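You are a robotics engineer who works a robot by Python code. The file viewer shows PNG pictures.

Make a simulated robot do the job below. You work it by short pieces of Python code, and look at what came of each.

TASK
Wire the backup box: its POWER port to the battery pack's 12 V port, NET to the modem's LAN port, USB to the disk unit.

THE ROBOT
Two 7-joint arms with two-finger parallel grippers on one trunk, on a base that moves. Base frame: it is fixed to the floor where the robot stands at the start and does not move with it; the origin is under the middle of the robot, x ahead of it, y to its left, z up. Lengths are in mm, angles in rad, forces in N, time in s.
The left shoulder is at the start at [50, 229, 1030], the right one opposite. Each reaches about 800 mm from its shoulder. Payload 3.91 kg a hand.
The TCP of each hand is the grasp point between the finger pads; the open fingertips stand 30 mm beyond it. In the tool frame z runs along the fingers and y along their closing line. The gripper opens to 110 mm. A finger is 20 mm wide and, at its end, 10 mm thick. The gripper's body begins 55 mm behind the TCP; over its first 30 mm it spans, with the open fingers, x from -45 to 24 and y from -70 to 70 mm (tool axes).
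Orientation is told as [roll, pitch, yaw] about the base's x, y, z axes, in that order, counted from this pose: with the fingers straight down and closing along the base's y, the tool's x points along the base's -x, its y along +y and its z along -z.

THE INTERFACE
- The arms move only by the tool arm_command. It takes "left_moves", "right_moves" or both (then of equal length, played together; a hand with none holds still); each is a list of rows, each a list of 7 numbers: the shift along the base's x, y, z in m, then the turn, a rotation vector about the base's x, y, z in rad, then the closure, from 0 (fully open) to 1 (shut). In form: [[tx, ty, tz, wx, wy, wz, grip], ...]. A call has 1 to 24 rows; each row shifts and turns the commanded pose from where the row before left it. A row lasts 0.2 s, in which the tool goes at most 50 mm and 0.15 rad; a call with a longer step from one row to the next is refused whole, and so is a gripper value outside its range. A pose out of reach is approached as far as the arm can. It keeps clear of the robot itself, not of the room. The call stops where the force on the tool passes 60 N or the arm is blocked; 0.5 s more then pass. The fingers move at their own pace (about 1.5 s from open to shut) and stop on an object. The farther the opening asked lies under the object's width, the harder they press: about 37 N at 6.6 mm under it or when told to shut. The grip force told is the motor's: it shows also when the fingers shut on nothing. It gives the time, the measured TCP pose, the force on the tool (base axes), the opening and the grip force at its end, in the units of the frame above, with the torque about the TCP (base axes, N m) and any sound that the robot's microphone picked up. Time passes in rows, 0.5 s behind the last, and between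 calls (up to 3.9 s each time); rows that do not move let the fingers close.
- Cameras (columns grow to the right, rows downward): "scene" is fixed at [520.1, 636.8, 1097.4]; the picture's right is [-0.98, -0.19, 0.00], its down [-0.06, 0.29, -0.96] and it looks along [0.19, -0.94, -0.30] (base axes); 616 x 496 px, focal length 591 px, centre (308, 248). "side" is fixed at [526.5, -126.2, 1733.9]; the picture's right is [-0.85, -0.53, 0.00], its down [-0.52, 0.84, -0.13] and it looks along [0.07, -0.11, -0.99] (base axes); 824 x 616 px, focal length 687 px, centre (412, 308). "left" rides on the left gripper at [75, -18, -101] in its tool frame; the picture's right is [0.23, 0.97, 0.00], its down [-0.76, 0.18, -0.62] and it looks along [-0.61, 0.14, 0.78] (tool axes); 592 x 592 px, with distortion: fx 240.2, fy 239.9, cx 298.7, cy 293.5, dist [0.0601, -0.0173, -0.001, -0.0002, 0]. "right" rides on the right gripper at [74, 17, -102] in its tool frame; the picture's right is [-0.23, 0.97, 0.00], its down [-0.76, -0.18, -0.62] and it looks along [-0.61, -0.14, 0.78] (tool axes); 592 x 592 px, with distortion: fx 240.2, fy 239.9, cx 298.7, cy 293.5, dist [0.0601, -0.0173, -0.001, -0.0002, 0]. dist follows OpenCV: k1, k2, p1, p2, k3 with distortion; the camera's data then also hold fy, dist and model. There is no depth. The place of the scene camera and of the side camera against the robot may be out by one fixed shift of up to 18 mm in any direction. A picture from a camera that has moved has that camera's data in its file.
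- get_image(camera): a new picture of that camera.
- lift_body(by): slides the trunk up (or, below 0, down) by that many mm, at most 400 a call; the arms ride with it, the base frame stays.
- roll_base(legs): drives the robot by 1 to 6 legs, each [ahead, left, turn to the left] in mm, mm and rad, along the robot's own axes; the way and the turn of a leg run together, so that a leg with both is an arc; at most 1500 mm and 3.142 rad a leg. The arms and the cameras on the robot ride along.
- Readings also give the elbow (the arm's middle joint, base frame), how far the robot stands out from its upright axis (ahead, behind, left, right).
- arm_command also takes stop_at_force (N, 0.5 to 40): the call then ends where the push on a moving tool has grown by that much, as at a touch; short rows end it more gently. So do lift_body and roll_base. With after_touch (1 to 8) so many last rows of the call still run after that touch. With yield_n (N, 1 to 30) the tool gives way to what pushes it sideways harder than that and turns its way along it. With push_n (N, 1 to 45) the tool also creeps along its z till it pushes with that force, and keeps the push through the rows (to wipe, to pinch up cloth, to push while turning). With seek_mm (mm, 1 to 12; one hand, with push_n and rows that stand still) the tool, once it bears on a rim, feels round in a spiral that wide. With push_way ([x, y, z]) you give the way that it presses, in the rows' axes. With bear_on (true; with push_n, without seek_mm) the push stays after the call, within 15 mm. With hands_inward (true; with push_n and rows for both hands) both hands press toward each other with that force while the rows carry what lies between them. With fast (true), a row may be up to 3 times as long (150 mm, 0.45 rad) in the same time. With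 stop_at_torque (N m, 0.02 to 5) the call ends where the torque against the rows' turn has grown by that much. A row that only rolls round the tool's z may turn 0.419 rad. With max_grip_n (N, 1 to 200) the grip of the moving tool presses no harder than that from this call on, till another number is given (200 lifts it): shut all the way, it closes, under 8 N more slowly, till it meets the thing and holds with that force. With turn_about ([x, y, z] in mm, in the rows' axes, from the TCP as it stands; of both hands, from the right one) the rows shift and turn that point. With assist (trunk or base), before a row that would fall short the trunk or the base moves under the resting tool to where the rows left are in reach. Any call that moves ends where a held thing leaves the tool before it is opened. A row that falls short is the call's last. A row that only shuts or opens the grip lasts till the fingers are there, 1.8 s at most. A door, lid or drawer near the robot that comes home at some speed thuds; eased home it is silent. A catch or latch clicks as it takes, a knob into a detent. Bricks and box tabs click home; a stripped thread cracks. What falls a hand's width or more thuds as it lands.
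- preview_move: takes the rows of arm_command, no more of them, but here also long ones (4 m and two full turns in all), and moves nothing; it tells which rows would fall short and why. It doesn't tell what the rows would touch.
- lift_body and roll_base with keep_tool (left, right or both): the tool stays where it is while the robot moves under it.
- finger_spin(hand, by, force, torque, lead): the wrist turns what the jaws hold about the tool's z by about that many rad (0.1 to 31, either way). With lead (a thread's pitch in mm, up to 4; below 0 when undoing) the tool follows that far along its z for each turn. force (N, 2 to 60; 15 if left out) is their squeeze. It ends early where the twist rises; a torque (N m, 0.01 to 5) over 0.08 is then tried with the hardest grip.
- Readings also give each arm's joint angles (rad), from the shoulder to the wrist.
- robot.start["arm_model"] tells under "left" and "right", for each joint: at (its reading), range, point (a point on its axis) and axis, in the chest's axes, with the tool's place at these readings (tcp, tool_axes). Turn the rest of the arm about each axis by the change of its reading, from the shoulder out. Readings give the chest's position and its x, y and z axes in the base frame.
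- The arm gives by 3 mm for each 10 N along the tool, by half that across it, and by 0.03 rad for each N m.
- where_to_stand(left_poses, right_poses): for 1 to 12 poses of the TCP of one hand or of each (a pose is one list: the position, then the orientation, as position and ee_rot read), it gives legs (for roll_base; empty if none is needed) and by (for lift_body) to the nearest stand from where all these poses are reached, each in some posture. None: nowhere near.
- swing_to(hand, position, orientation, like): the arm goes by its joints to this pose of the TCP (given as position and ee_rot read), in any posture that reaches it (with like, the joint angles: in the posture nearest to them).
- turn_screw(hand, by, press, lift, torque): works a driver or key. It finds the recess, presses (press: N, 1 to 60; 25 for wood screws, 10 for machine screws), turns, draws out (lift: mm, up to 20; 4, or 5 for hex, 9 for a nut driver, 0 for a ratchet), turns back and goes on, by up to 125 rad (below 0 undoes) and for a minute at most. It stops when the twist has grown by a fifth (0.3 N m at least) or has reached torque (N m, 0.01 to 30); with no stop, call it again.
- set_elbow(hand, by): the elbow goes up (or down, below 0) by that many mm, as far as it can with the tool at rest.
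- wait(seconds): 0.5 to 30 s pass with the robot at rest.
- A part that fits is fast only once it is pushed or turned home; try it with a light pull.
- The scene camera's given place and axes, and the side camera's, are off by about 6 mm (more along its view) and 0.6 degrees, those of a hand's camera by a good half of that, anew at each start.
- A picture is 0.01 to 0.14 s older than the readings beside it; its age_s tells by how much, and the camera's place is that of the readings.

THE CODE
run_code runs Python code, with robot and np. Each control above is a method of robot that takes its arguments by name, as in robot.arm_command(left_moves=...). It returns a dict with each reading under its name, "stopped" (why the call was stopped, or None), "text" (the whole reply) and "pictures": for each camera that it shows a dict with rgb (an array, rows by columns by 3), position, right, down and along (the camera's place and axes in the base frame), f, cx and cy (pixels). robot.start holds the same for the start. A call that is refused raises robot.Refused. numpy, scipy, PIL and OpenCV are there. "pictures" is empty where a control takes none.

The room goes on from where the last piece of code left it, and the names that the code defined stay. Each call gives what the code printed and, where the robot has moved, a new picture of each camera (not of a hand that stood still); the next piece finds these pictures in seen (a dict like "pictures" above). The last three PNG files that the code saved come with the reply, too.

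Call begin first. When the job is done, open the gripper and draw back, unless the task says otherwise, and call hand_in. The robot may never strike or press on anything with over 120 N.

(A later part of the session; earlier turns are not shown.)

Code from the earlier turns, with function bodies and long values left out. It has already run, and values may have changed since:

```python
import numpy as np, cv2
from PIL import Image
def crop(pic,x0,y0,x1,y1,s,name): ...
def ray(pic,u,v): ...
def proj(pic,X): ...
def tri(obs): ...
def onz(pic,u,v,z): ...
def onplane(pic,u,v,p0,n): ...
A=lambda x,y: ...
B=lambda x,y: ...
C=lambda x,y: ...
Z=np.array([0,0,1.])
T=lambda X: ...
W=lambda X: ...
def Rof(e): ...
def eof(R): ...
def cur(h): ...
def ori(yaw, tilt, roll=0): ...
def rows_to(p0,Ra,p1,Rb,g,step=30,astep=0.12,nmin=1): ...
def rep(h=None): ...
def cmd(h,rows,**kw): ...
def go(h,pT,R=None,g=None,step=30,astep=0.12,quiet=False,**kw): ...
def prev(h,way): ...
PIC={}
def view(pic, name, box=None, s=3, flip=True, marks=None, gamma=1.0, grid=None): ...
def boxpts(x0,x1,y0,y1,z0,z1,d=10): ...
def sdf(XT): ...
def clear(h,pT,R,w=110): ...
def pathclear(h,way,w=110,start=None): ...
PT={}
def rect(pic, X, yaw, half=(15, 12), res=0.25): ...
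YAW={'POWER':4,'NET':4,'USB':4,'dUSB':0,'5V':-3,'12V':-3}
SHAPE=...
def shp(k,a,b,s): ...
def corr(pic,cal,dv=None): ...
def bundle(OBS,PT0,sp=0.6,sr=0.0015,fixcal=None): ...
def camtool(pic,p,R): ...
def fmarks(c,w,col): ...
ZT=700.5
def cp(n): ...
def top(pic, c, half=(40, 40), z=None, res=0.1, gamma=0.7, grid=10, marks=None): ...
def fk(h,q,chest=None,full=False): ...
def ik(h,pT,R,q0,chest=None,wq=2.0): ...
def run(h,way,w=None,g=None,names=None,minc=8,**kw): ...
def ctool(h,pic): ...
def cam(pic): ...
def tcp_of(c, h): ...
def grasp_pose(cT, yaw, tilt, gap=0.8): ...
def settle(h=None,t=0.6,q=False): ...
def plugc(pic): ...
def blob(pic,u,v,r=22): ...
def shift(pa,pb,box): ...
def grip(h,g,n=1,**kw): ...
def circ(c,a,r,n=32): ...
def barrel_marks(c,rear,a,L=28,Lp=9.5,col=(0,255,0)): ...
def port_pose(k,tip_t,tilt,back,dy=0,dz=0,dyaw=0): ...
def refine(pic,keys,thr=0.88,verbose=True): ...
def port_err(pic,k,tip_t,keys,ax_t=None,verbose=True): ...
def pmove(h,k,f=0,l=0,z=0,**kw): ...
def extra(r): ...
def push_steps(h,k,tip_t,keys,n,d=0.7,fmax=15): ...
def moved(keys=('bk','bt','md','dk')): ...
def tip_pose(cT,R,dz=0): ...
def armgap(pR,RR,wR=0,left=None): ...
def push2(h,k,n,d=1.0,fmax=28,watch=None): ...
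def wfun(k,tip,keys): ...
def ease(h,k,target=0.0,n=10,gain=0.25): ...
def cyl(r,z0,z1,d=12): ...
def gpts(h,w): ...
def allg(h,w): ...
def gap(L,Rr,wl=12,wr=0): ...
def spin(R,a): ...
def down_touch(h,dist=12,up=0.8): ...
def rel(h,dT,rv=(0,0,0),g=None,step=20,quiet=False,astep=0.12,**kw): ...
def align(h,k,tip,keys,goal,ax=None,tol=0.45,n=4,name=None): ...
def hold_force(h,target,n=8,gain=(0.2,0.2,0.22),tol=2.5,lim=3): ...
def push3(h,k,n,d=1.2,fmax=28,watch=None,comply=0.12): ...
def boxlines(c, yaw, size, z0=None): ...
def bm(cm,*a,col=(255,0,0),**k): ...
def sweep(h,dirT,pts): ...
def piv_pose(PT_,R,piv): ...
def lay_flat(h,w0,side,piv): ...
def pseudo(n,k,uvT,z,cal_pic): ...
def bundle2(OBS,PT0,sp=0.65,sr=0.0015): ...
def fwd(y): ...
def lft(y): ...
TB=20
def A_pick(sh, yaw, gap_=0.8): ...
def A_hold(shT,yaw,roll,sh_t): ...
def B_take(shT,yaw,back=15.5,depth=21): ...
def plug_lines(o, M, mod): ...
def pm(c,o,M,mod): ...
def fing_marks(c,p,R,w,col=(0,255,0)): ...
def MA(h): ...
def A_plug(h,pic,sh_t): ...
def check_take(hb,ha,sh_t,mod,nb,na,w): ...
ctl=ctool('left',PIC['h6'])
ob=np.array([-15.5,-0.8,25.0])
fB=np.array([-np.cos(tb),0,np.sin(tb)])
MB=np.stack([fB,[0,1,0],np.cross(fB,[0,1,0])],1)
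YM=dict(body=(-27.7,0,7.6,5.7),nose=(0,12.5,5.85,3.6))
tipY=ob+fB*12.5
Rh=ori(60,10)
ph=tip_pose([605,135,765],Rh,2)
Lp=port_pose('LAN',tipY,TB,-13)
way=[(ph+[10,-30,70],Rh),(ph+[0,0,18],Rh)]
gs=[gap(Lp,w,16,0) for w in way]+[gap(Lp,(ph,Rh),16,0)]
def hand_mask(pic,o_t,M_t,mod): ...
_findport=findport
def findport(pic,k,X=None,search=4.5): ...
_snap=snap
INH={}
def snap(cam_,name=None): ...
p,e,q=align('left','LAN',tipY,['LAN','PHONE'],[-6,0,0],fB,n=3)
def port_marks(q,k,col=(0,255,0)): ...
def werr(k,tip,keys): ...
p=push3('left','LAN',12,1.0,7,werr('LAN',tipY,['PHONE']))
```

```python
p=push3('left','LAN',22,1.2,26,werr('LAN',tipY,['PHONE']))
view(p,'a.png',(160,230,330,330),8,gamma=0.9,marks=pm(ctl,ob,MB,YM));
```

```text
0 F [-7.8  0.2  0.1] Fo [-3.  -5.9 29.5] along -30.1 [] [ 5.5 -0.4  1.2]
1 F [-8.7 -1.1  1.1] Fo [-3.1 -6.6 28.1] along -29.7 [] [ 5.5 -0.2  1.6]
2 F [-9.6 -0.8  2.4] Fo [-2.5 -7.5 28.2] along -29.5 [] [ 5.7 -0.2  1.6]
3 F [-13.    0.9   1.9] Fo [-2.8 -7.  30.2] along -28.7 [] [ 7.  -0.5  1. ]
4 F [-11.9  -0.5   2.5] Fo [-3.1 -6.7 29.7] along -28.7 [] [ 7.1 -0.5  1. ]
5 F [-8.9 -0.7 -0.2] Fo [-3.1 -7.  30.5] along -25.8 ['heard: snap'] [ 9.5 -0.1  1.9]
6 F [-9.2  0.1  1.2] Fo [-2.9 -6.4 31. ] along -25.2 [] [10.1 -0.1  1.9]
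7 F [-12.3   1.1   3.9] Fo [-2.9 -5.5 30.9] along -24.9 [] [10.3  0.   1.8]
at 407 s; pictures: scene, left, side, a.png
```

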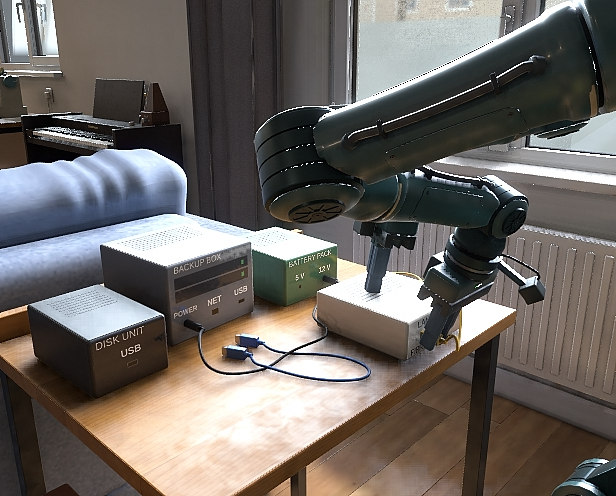

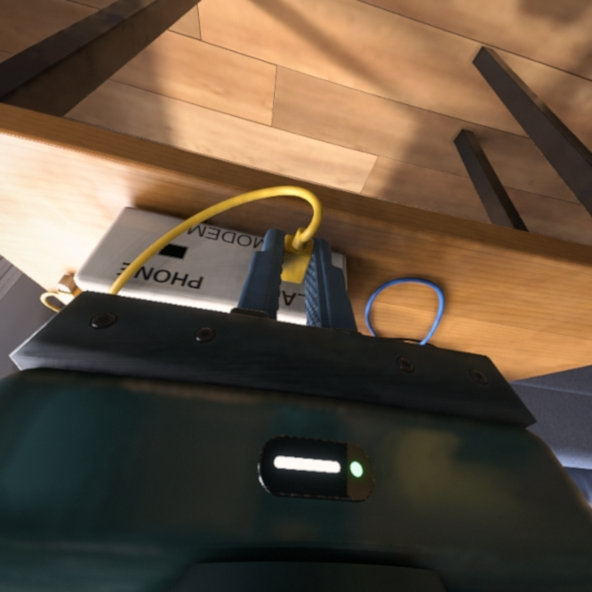

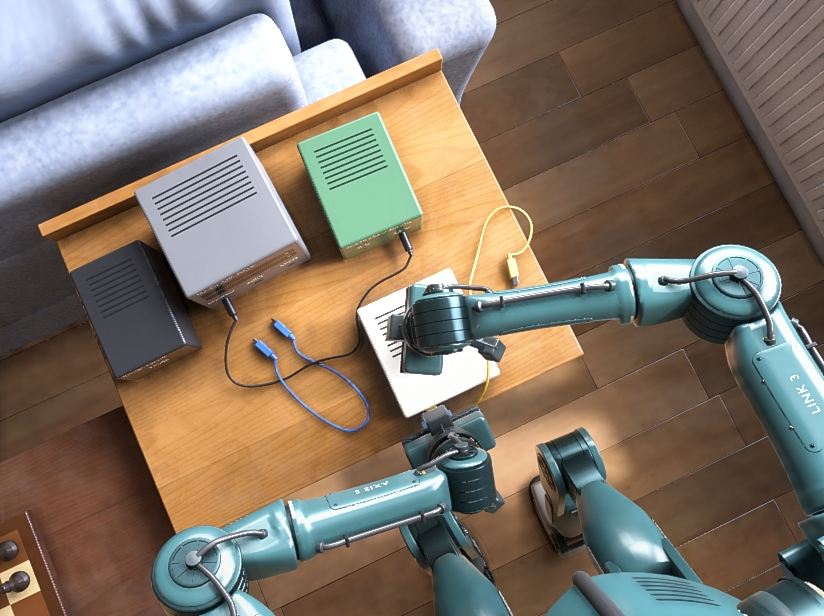

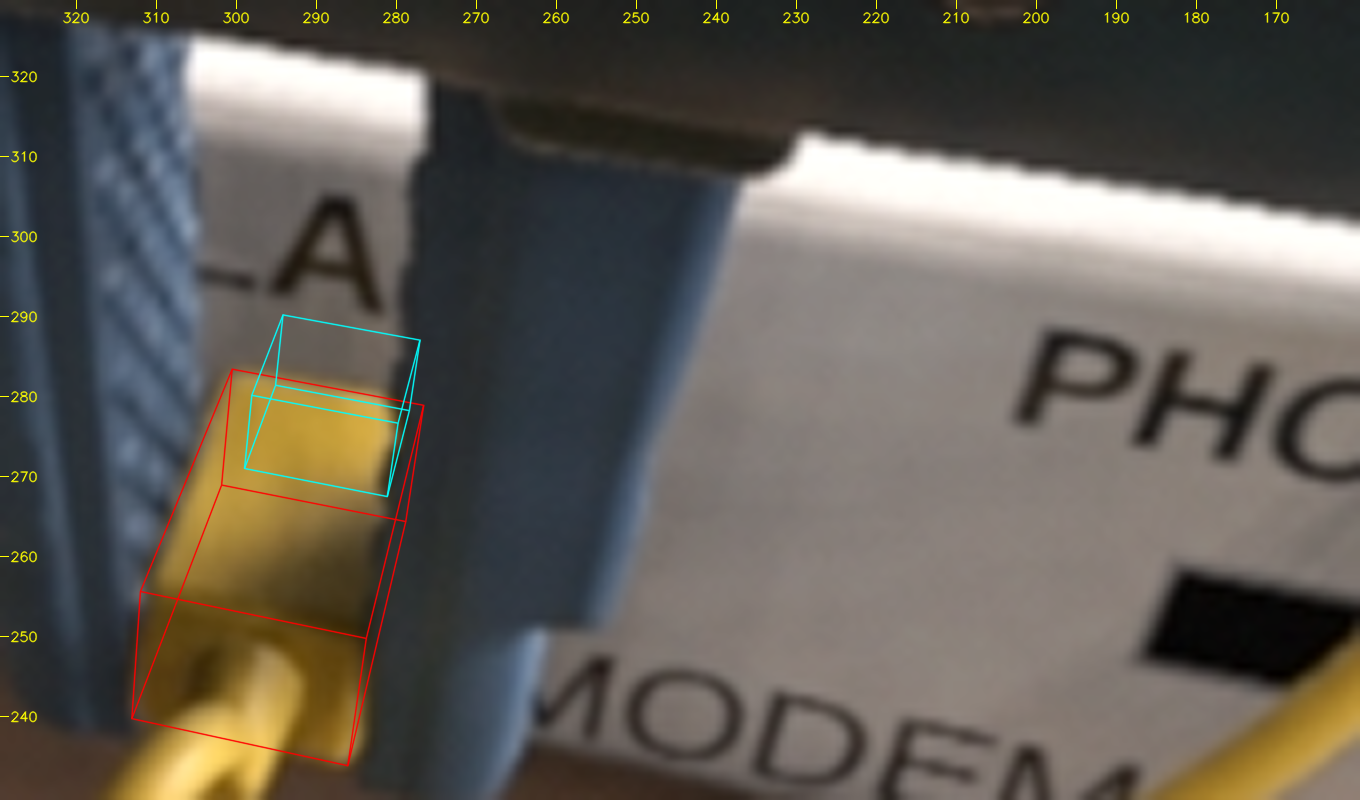

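```python
w_=werr('LAN',tipY,['PHONE'])
p=push3('left','LAN',4,1.1,20,w_)
ease('left','LAN',0);ease('left','LAN',4.0,n=5)
print('pulled',w_(snap('left')))
ease('left','LAN',0,n=5)
grip('left',1-28/110);INH.pop('left')
rel('left',[-9,0,26],step=6,quiet=True);rel('left',[-10,10,45],step=12);snap('left','l2')
rel('right',[0,0,25],step=8,quiet=True);rel('right',[20,-60,70],step=20)
view(PIC['l2'],'a.png',(200,130,380,290),6,gamma=0.8);
```

```text
0 F [-14.3   1.9   2.8] Fo [-2.2 -6.6 29.6] along -25.1 [] [10.4 -0.1  1.7]
1 F [-17.    1.7   2.4] Fo [-2.1 -6.4 28.6] along -25.0 [] [10.5 -0.2  1.6]
2 F [-19.    1.6   1.3] Fo [-2.  -6.3 30. ] along -24.6 [] [10.4 -0.   1.8]
3 F [-19.1   0.8   0.9] Fo [-2.  -6.3 29.9] along -24.6 [] [10.4 -0.   1.8]
  ease [-13.92  -1.91   0.  ] []
  ease [-10.2   -2.47   0.2 ] []
  ease [-4.01 -1.54  0.1 ] []
  ease [-2.23  1.77  0.1 ] []
  ease [-1.13  0.82 -0.6 ] []
  ease [1.56 2.92 0.3 ] []
  ease [ 2.72  2.97 -1.3 ] []
pulled [10.6 -0.1  1.7]
  ease [2.06 0.87 0.  ] []
  ease [ 1.38 -1.01  0.3 ] []
left t=420.4 T [478.93 149.16 751.7 ] rpy [ -0.23 -20.11  -0.95] F [ 0.   0.  -0.2] w 27.8 gf 0.0 q [ 1.17  0.43 -1.91  2.07  0.64 -1.4   1.83] elb [ 456.  436. 1011.]
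  > left joints allow a turn about the tool's z of: [5.411, -2.269]
left t=423.0 T [459.96 159.71 821.7 ] rpy [ -0.17 -20.4   -1.12] F [ 0.2 -0.7 -1.1] w 27.8 gf 0.0 q [ 1.28  0.48 -1.82  2.28  0.78 -1.55  1.86] elb [ 462.  454. 1042.]
  > left joints allow a turn about the tool's z of: [5.585, -2.269]
right t=425.7 T [621.07  67.94 871.  ] rpy [ -0.   -10.03  59.9 ] F [1.14 0.24 0.  ] w 0.3 gf 29.0 q [ 1.33  0.39 -1.47  1.6   1.32 -1.41  0.15] elb [ 477. -231. 1058.]
  > right joints allow a turn about the tool's z of: [3.316, -3.142]
at 426 s; pictures: scene, right, left, side, a.png
```

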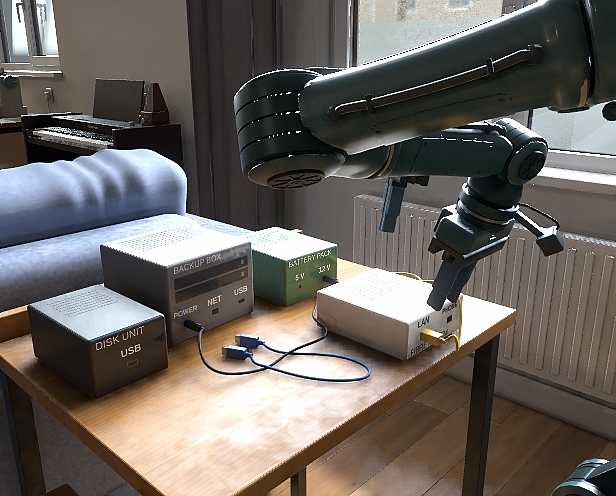

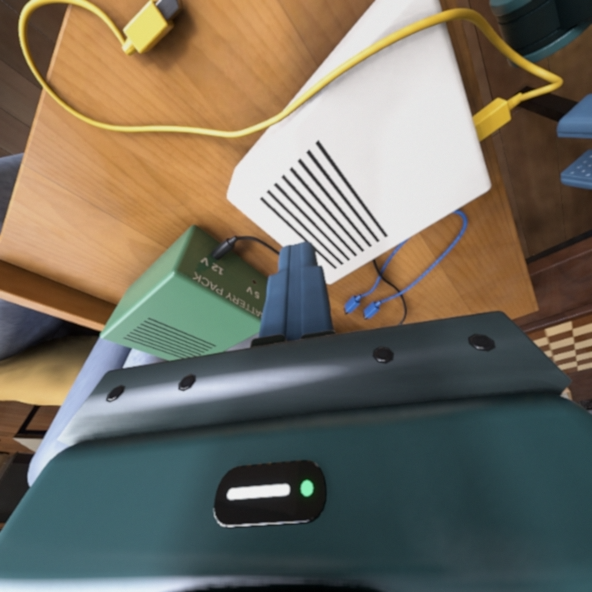

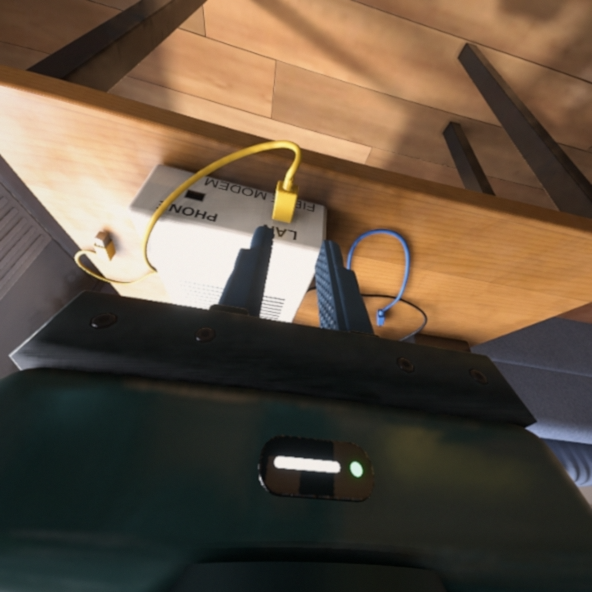

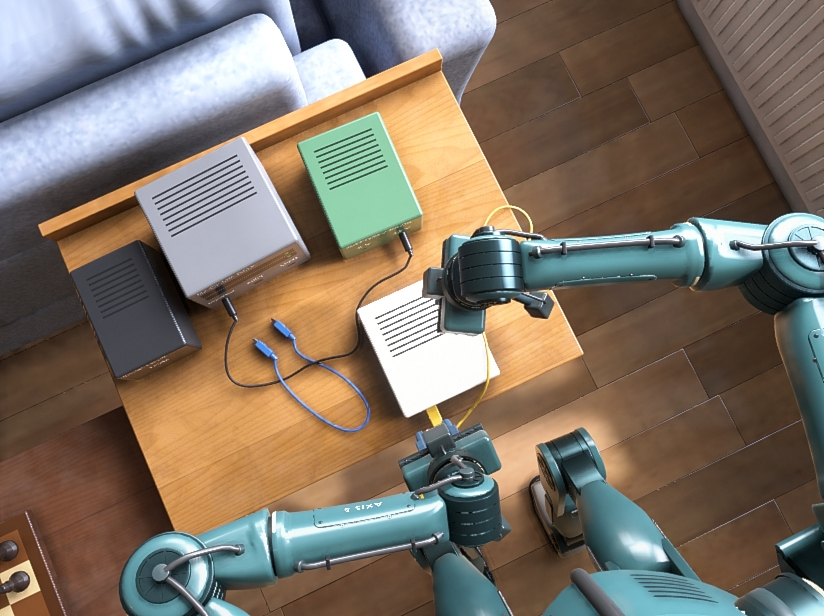

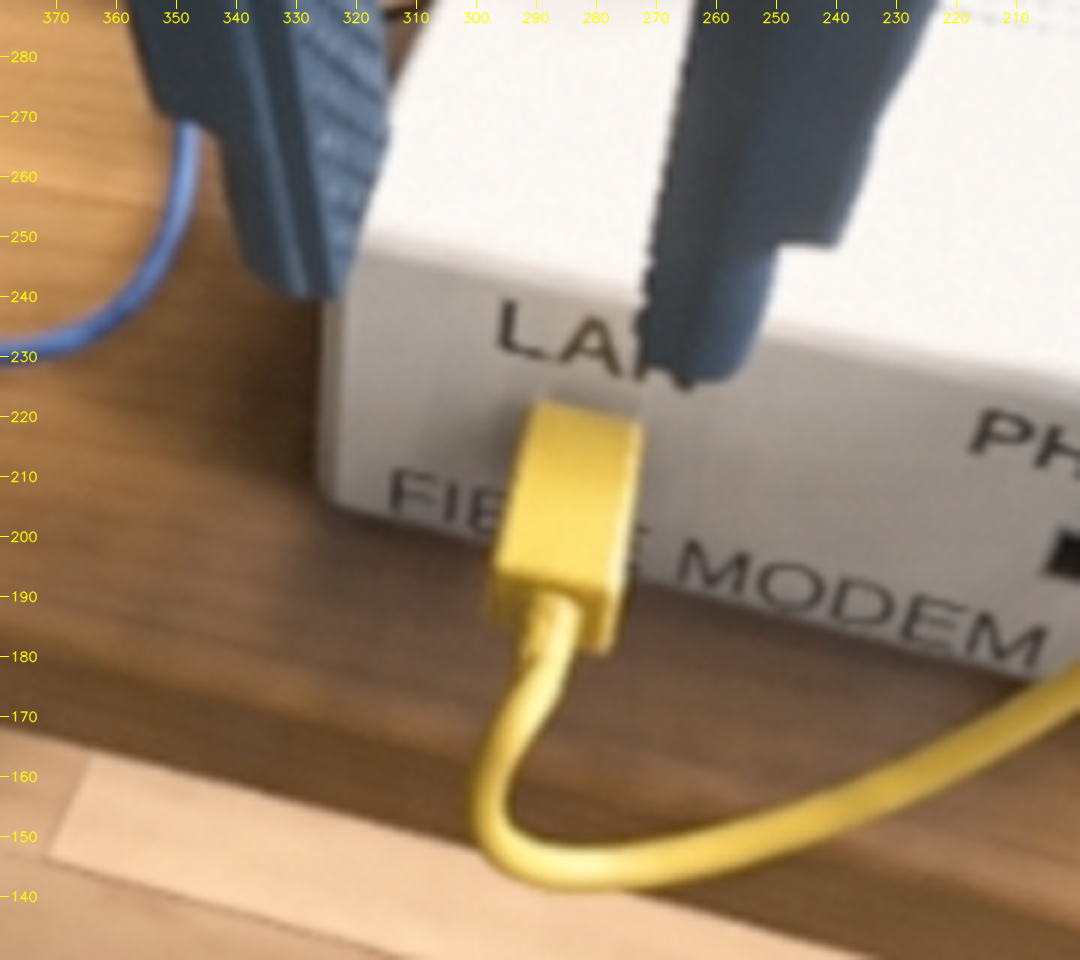

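```python
go('right',[600,-40,900],ori(90,5),g=1-26/110,quiet=True)
run('left',[([480,220,880],ori(0,15)),([620,320,840],ori(10,5)),([682,338,772],ori(12,0))],g=1-26/110)
settle(q=True);p=snap('left','b1');c=cam(p);print(T(tcp_of(c,'left')[0]))
Image.fromarray(top(c,(680,325),(55,60),z=ZT+15,res=0.12)).save('b.png')
```

```text
[480 220 880] (37.4, 'fing', 'md') end [(88.1, 'fing', 'md'), (99.0, 'body', 'table')]
[620 320 840] (81.7, 'fing', 'md') end [(108.7, 'fing', 'table'), (120.1, 'fing', 'md')]
[682 338 772] (41.5, 'fing', 'table') end [(41.5, 'fing', 'table'), (45.5, 'body', 'bk')]
every row is in reach
left t=431.9 T [682.26 337.06 769.1 ] rpy [ 0.    0.17 12.  ] F [-0.04 -0.5  -0.5 ] w 26.5 gf 0.0 q [ 1.29  0.64 -1.65  1.26  1.43 -1.27  0.86] elb [ 444.  494. 1054.]
  > left joints allow a turn about the tool's z of: [3.84, -2.094]
[681.86 337.43 769.19]
at 433 s; pictures: scene, right, left, side, b.png
```

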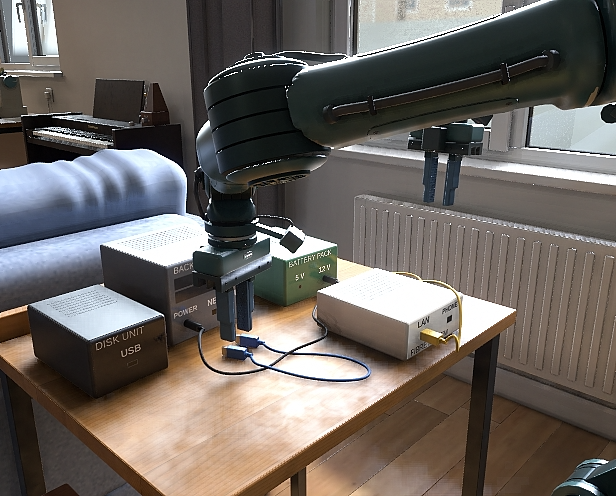

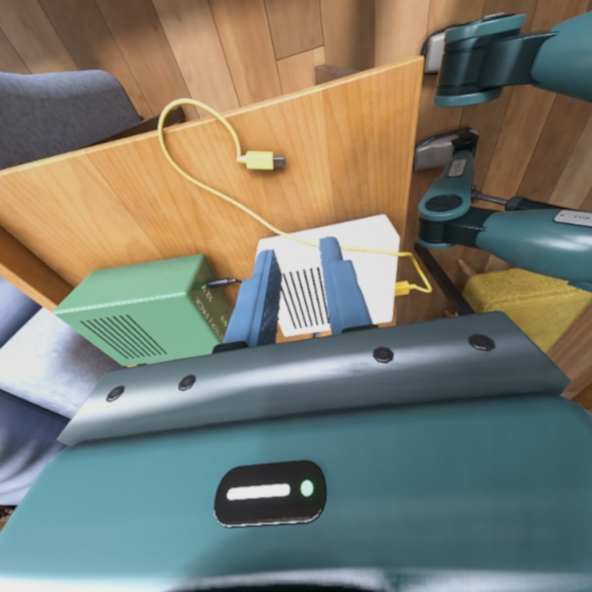

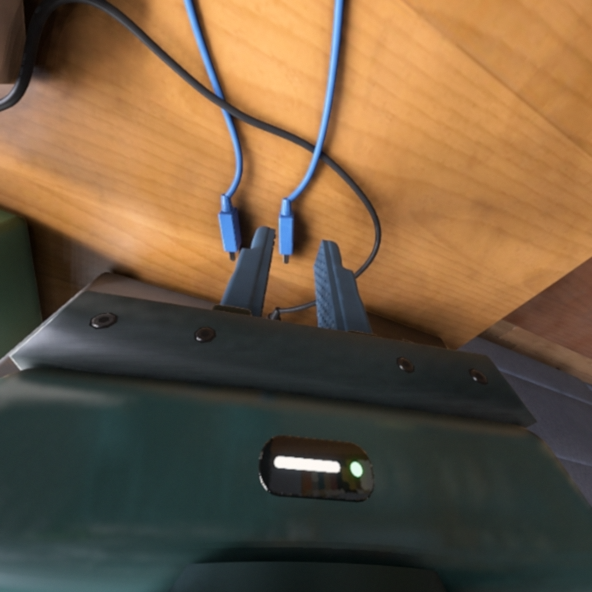

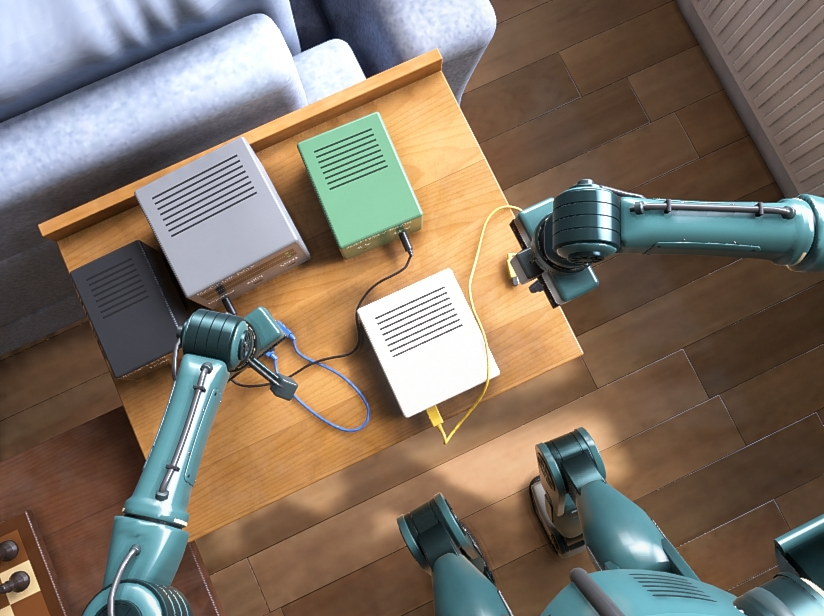

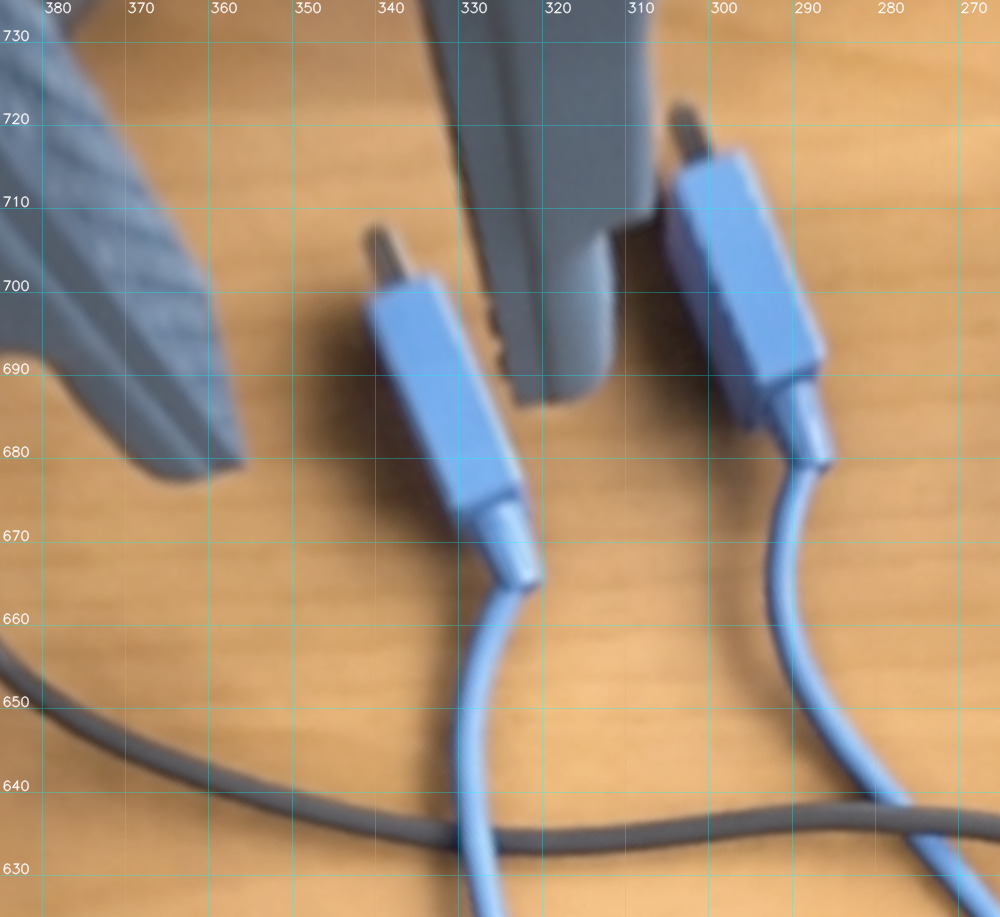

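```python
def move_plug(h,c,yaw,dest,dyaw,lift=30,w=24,via=None):
    gp,gR=grasp_pose(c,yaw,0,gap=3)
    go(h,gp+[0,0,22],gR,g=1-w/110,step=8,quiet=True);settle(q=True)
    r=go(h,gp,gR,step=3,stop_at_force=3,quiet=True)
    if r['stopped']: return
    grip(h,1-14/110);grip(h,1.0,max_grip_n=35)
    rel(h,[0,0,lift],step=8,quiet=True)
    for v_ in (via or []): go(h,v_[0],ori(v_[1],0),step=10,quiet=True)
    go(h,[dest[0],dest[1],gp[2]+lift],ori(dyaw,0),step=10,quiet=True)
    go(h,[dest[0],dest[1],gp[2]+4],ori(dyaw,0),step=6,quiet=True)
    rel(h,[0,0,-9],step=1.2,stop_at_force=2,quiet=True);rep(h)
    grip(h,1-w/110);rel(h,[0,0,40],step=8)
move_plug('left',(688.3,331.7),21.5,(640,435),15)
```

```text
left t=436.7 T [685.68 331.77 734.  ] rpy [ 0.11 -0.23 21.8 ] F [-1.07  1.34  0.3 ] w 14.5 gf 0.0 q [ 1.23  0.58 -1.66  1.16  1.41 -1.2   1.01] elb [ 449.  479. 1036.]
  > left joints allow a turn about the tool's z of: [4.014, -1.92]
left t=437.3 T [685.65 331.63 734.1 ] rpy [ 0.11 -0.23 21.8 ] F [ 0.4  -0.46 -0.1 ] w 8.9 gf 36.9 q [ 1.23  0.58 -1.66  1.16  1.41 -1.2   1.01] elb [ 449.  479. 1036.]
  > left joints allow a turn about the tool's z of: [4.014, -1.92]
left t=444.2 T [638.56 435.1  736.5 ] rpy [ 0.4   0.11 15.16] F [0.25 0.16 0.4 ] w 8.9 gf 37.1 q [ 1.2   0.88 -1.67  1.34  1.41 -1.15  0.78] elb [ 393.  552. 1053.]
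STOPPED: stopped in row 6 (left hand): the force on the tool changed by as much as was asked; the commanded pose now lies on the row's line, as far along as the tool got
  > left joints allow a turn about the tool's z of: [3.665, -2.269]
  > stopped in row 6 (left hand): the force on the tool changed by as much as was asked; the commanded pose now lies on the row's line, as far along as the tool got
left t=444.7 T [638.56 435.1  736.4 ] rpy [ 0.4   0.11 15.16] F [-0.18 -0.47 -0.5 ] w 23.7 gf 0.0 q [ 1.2   0.88 -1.67  1.34  1.41 -1.15  0.78] elb [ 393.  552. 1053.]
  > left joints allow a turn about the tool's z of: [3.665, -2.269]
left t=446.1 T [637.59 434.02 776.  ] rpy [ 0.4   0.11 15.16] F [-0.1  -0.41 -0.4 ] w 23.7 gf 0.0 q [ 1.26  0.93 -1.64  1.43  1.42 -1.23  0.81] elb [ 385.  563. 1067.]
  > left joints allow a turn about the tool's z of: [3.665, -2.094]
at 446 s; pictures: scene, left, side
```

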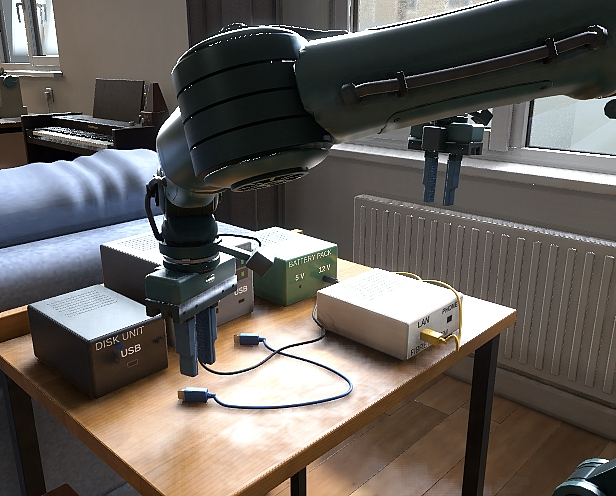

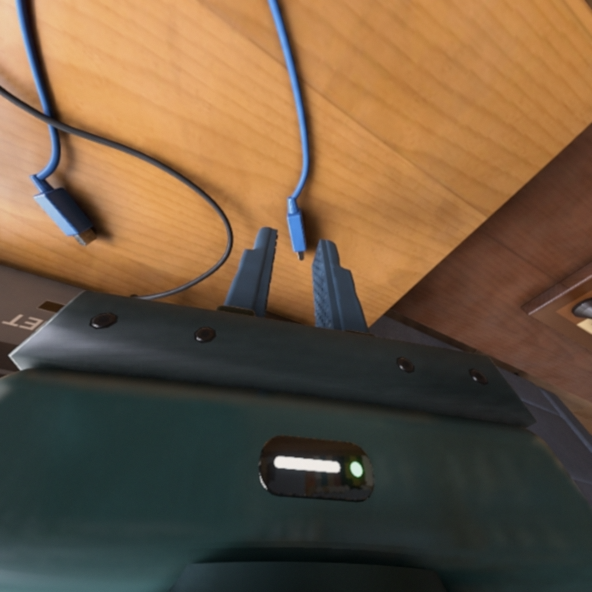

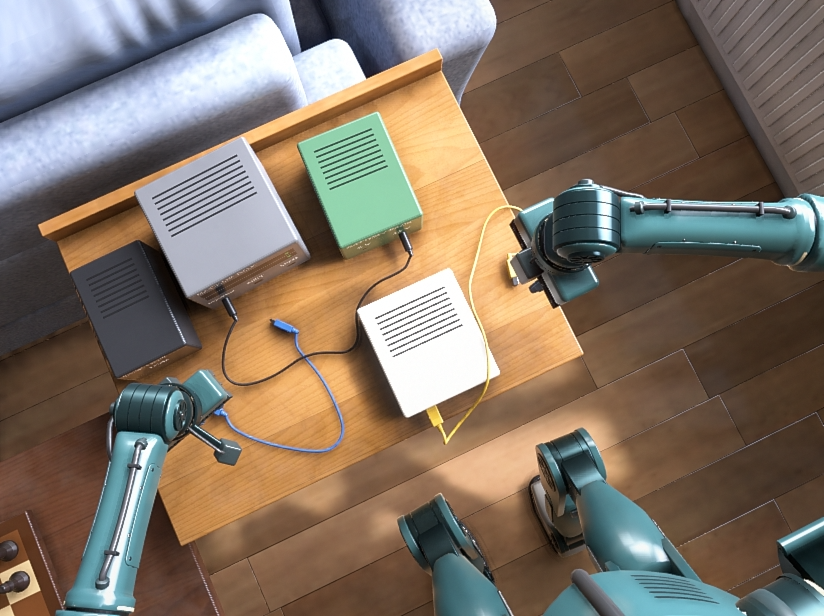

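```python
run('left',[([690,310,800],ori(35,0)),([698,295,775],ori(42,0))])
settle(q=True);p=snap('left','b2');c=cam(p);print(T(tcp_of(c,'left')[0]))
Image.fromarray(top(c,(680,320),(55,70),z=ZT+15,res=0.13)).save('b.png')
```

```text
[690 310 800] (41.7, 'body', 'bk') end [(41.7, 'body', 'bk'), (63.3, 'fing', 'bk')]
[698 295 775] (18.7, 'body', 'bk') end [(18.7, 'body', 'bk'), (44.5, 'fing', 'table')]
every row is in reach
left t=448.5 T [696.61 293.9  775.5 ] rpy [-0.11 -0.23 41.74] F [-0.25 -0.16  0.6 ] w 23.7 gf 0.1 q [ 1.28  0.52 -1.61  1.18  1.4  -1.3   1.42] elb [ 459.  464. 1049.]
  > left joints allow a turn about the tool's z of: [4.363, -1.571]
[695.94 295.31 774.97]
at 449 s; pictures: scene, left, side, b.png
```

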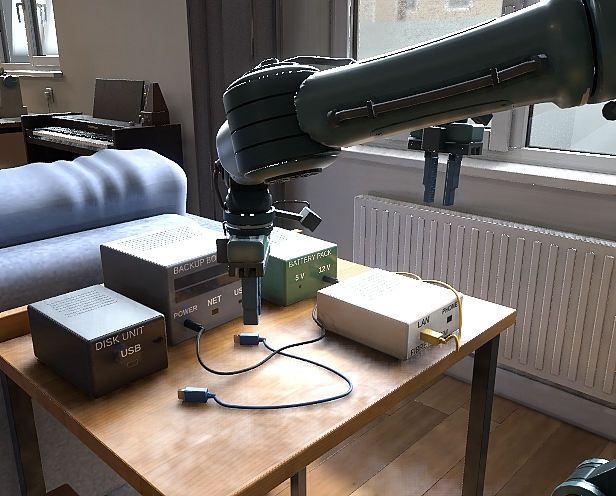

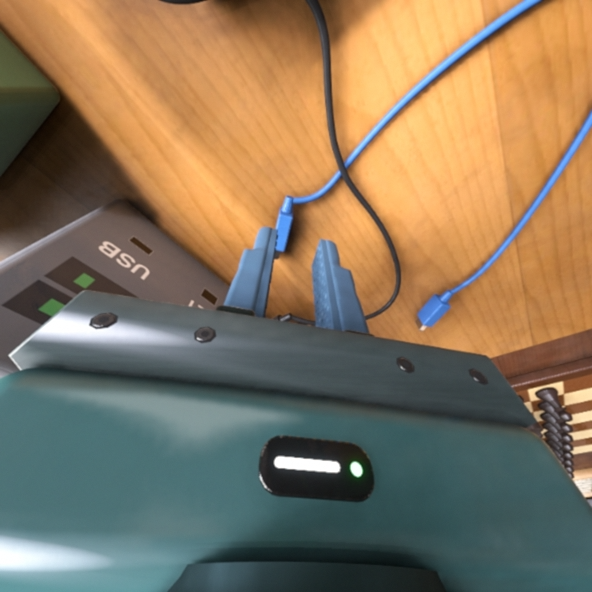

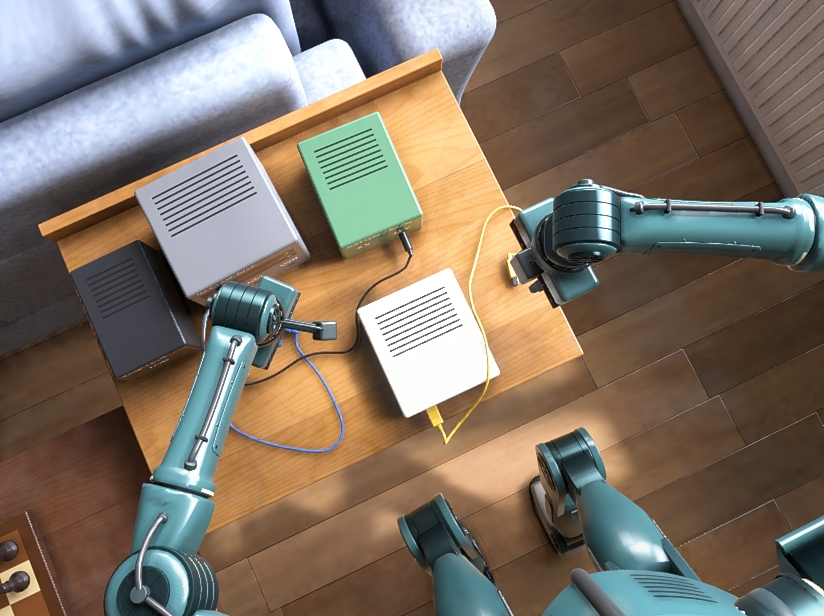

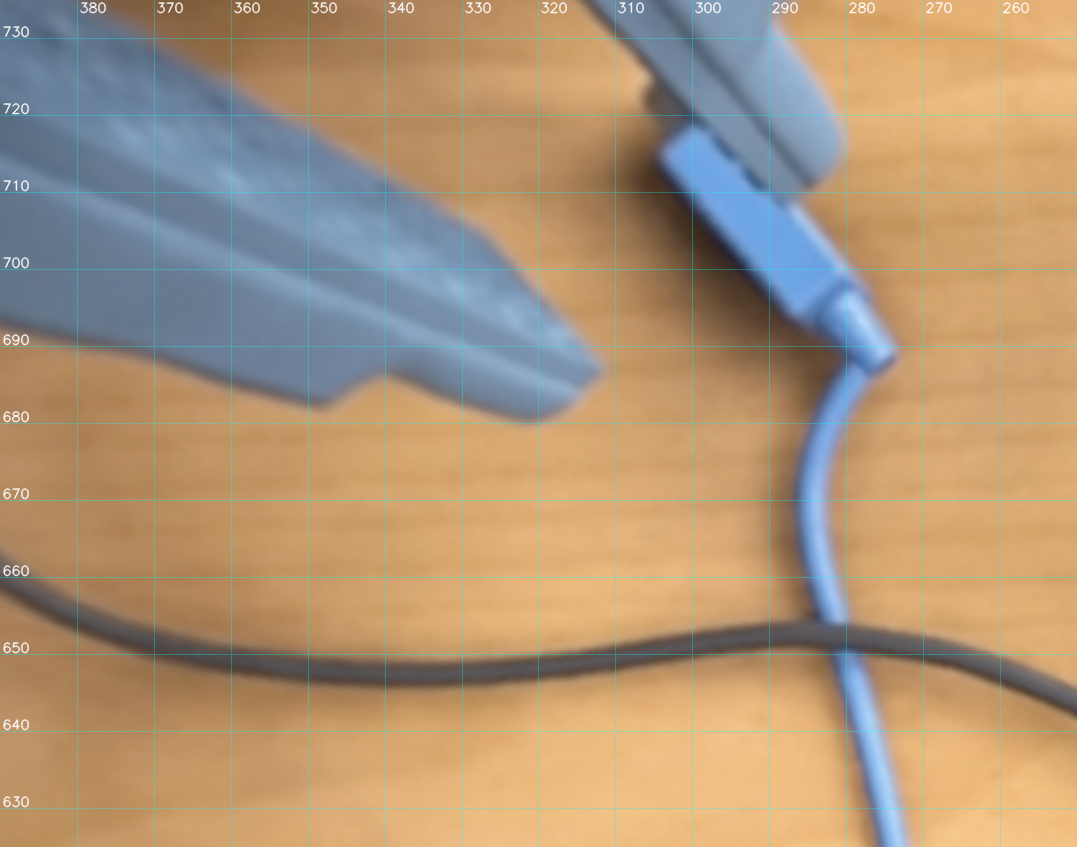

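```python
for c_,y in [((688,337),30),((680,335),20),((675,335),20),((670,335),30)]:
    sh=np.array(c_)+fwd(y)[:2]*13.7
    print(c_,y,[x for x in clear('left',*A_pick(sh,y),18) if x[2]!='table'][:2])
print(clear('left',*grasp_pose((706.5,292),42,15,gap=3),24))
```

```text
(688, 337) 30 [(-15.5, 'body', 'bk'), (4.0, 'body', 'dk')]
(680, 335) 20 [(-10.9, 'body', 'bk'), (2.5, 'body', 'dk')]
(675, 335) 20 [(-5.9, 'body', 'bk'), (7.2, 'body', 'dk')]
(670, 335) 30 [(-0.0, 'body', 'bk'), (16.4, 'body', 'dk')]
[(3.0, 'fing', 'table'), (28.0, 'body', 'bk'), (36.2, 'cam', 'md')]
at 449 s; pictures: none, as the robot has not moved
```

```python
def move_plug(h,c,yaw,dest,dyaw,lift=30,w=24,tilt=0):
    gp,gR=grasp_pose(c,yaw,tilt,gap=2)
    go(h,gp+[0,0,22],gR,g=1-w/110,step=8,quiet=True);settle(q=True)
    r=go(h,gp,gR,step=3,stop_at_force=3,quiet=True)
    if r['stopped']: return
    grip(h,1-14/110);grip(h,1.0,max_grip_n=35)
    rel(h,[0,0,lift],step=8,quiet=True)
    dp,dR=grasp_pose(dest,dyaw,tilt,gap=2)
    go(h,dp+[0,0,lift],dR,step=8,quiet=True)
    go(h,dp+[0,0,4],dR,step=6,quiet=True)
    rel(h,[0,0,-9],step=1.2,stop_at_force=2,quiet=True);rep(h)
    grip(h,1-w/110);rel(h,[0,0,40],step=8)
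move_plug('left',(706.5,292),42,(677,337),15,lift=10,tilt=15)
go('left',[600,340,860],ori(0,20),g=1-32/110,quiet=True);settle(q=True);p=snap('left','b3')
Image.fromarray(top(cam(p),(670,350),(70,110),z=ZT+15,res=0.2)).save('b.png')
```

```text
left t=453.2 T [700.94 285.65 734.  ] rpy [  0.   -15.01  42.08] F [-1.02  0.31 -0.1 ] w 13.7 gf 0.0 q [ 1.24  0.46 -1.74  1.22  1.1  -1.19  1.67] elb [ 464.  444. 1036.]
  > left joints allow a turn about the tool's z of: [4.712, -1.396]
left t=453.8 T [700.86 285.59 734.2 ] rpy [  0.   -15.01  42.08] F [-1.02 -0.64  0.3 ] w 8.7 gf 36.7 q [ 1.24  0.46 -1.74  1.22  1.1  -1.19  1.67] elb [ 464.  444. 1036.]
  > left joints allow a turn about the tool's z of: [4.712, -1.396]
left t=458.9 T [668.44 333.5  733.8 ] rpy [  0.11 -14.9   14.81] F [-0.07 -0.64  0.1 ] w 8.7 gf 37.1 q [ 1.25  0.7  -1.79  1.47  1.07 -1.03  1.24] elb [ 428.  510. 1048.]
STOPPED: stopped in row 5 (left hand): the force on the tool changed by as much as was asked; the commanded pose now lies on the row's line, as far along as the tool got
  > left joints allow a turn about the tool's z of: [4.363, -1.92]
  > stopped in row 5 (left hand): the force on the tool changed by as much as was asked; the commanded pose now lies on the row's line, as far along as the tool got
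left t=459.4 T [668.44 333.5  733.8 ] rpy [  0.11 -14.9   14.81] F [ 1.27 -0.15 -0.9 ] w 24.0 gf 0.0 q [ 1.25  0.7  -1.79  1.47  1.07 -1.03  1.24] elb [ 428.  510. 1048.]
  > left joints allow a turn about the tool's z of: [4.363, -1.92]
left t=460.8 T [669.73 334.65 776.3 ] rpy [  0.17 -14.84  14.7 ] F [ 0.63 -0.43  0.2 ] w 24.0 gf 0.1 q [ 1.31  0.75 -1.75  1.55  1.11 -1.11  1.23] elb [ 425.  520. 1068.]
  > left joints allow a turn about the tool's z of: [4.363, -1.92]
at 463 s; pictures: scene, left, side, b.png
```

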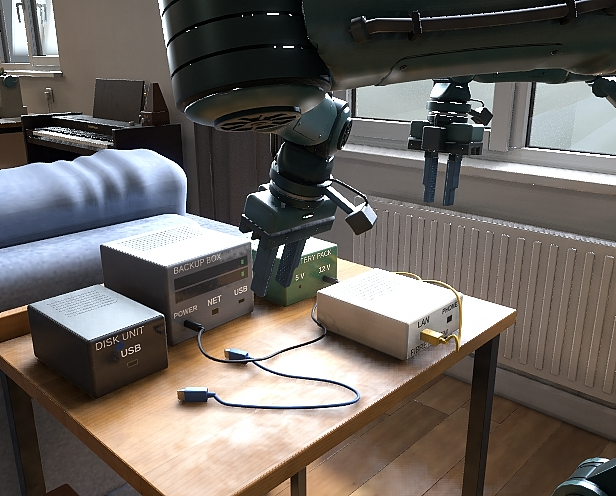

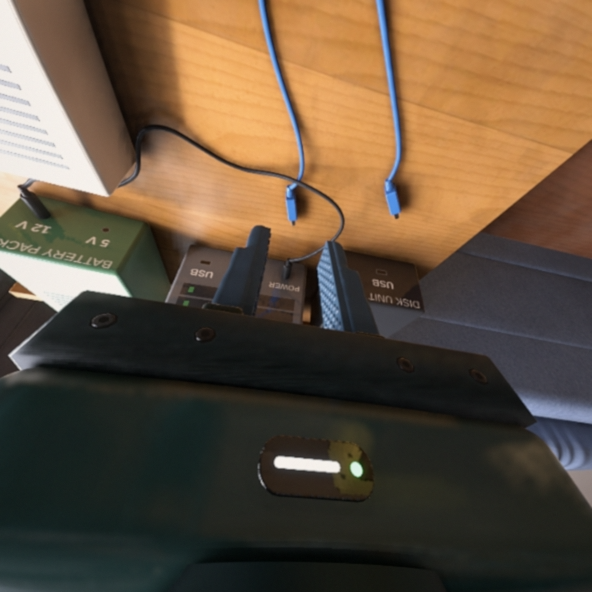

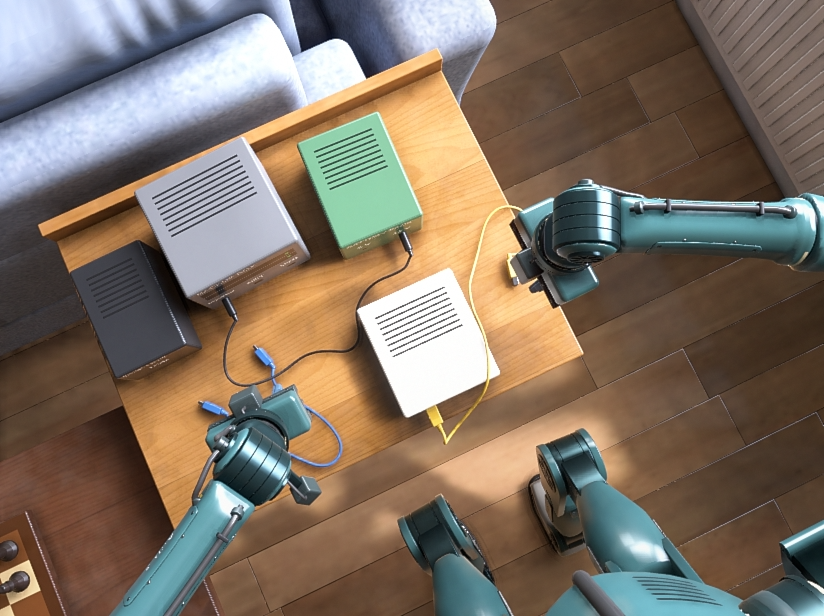

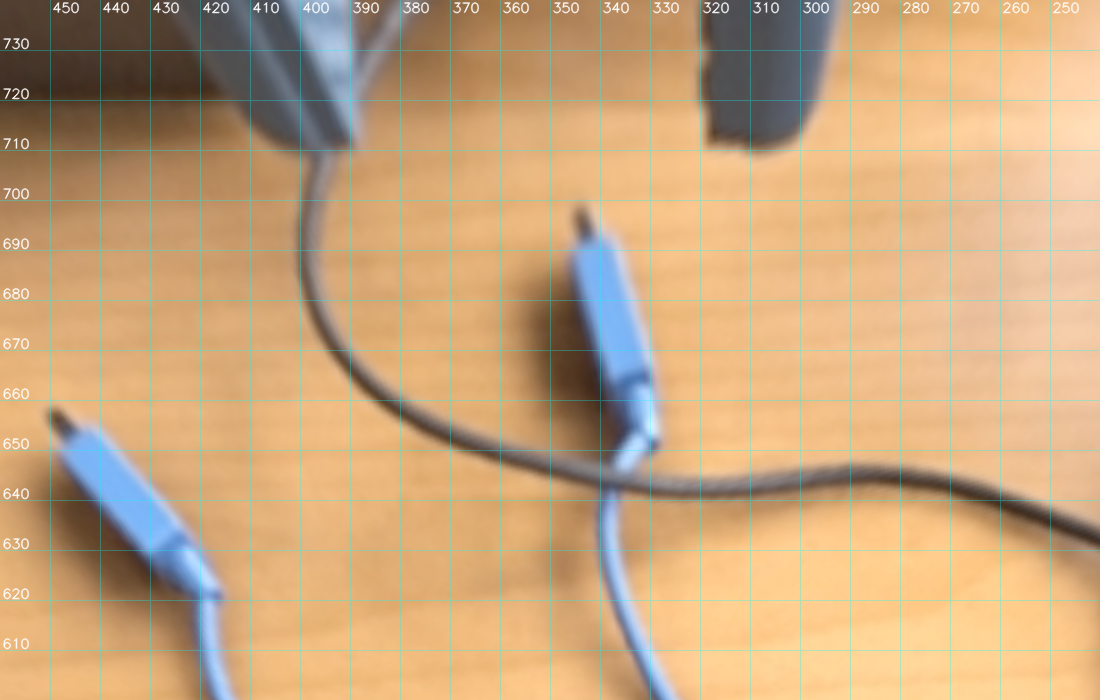

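```python
pA,RA=A_pick((622,-53.3),174)
run('right',[([600,-50,850],ori(130,-5)),(pA+[0,0,60],RA),(pA+[0,0,25],RA)],w=26,g=1-26/110)
settle(q=True);p=snap('right','ry20');c=cam(p);print(T(tcp_of(c,'right')[0]))
Image.fromarray(top(c,(630,-53),(40,35),z=ZT+15.2)).save('b.png')
```

```text
[600 -50 850] (86.3, 'fing', 'md') end [(86.3, 'fing', 'md'), (99.0, 'body', 'table')]
[602.48 -51.25 792.87] (60.8, 'fing', 'table') end [(60.8, 'fing', 'table'), (64.1, 'fing', 'md')]
[602.48 -51.25 757.87] (25.8, 'fing', 'table') end [(25.8, 'fing', 'table'), (42.9, 'body', 'md')]
every row is in reach
right t=467.0 T [602.31 -49.79 755.4 ] rpy [  0.4   14.9  173.98] F [-1.   -0.86  0.4 ] w 26.0 gf 0.0 q [ 1.28  0.63 -1.82  1.77  0.97 -1.18 -1.72] elb [ 441. -300. 1046.]
  > right joints allow a turn about the tool's z of: [5.76, -1.571]
[602.95 -50.03 755.41]
at 468 s; pictures: scene, right, side, b.png
```

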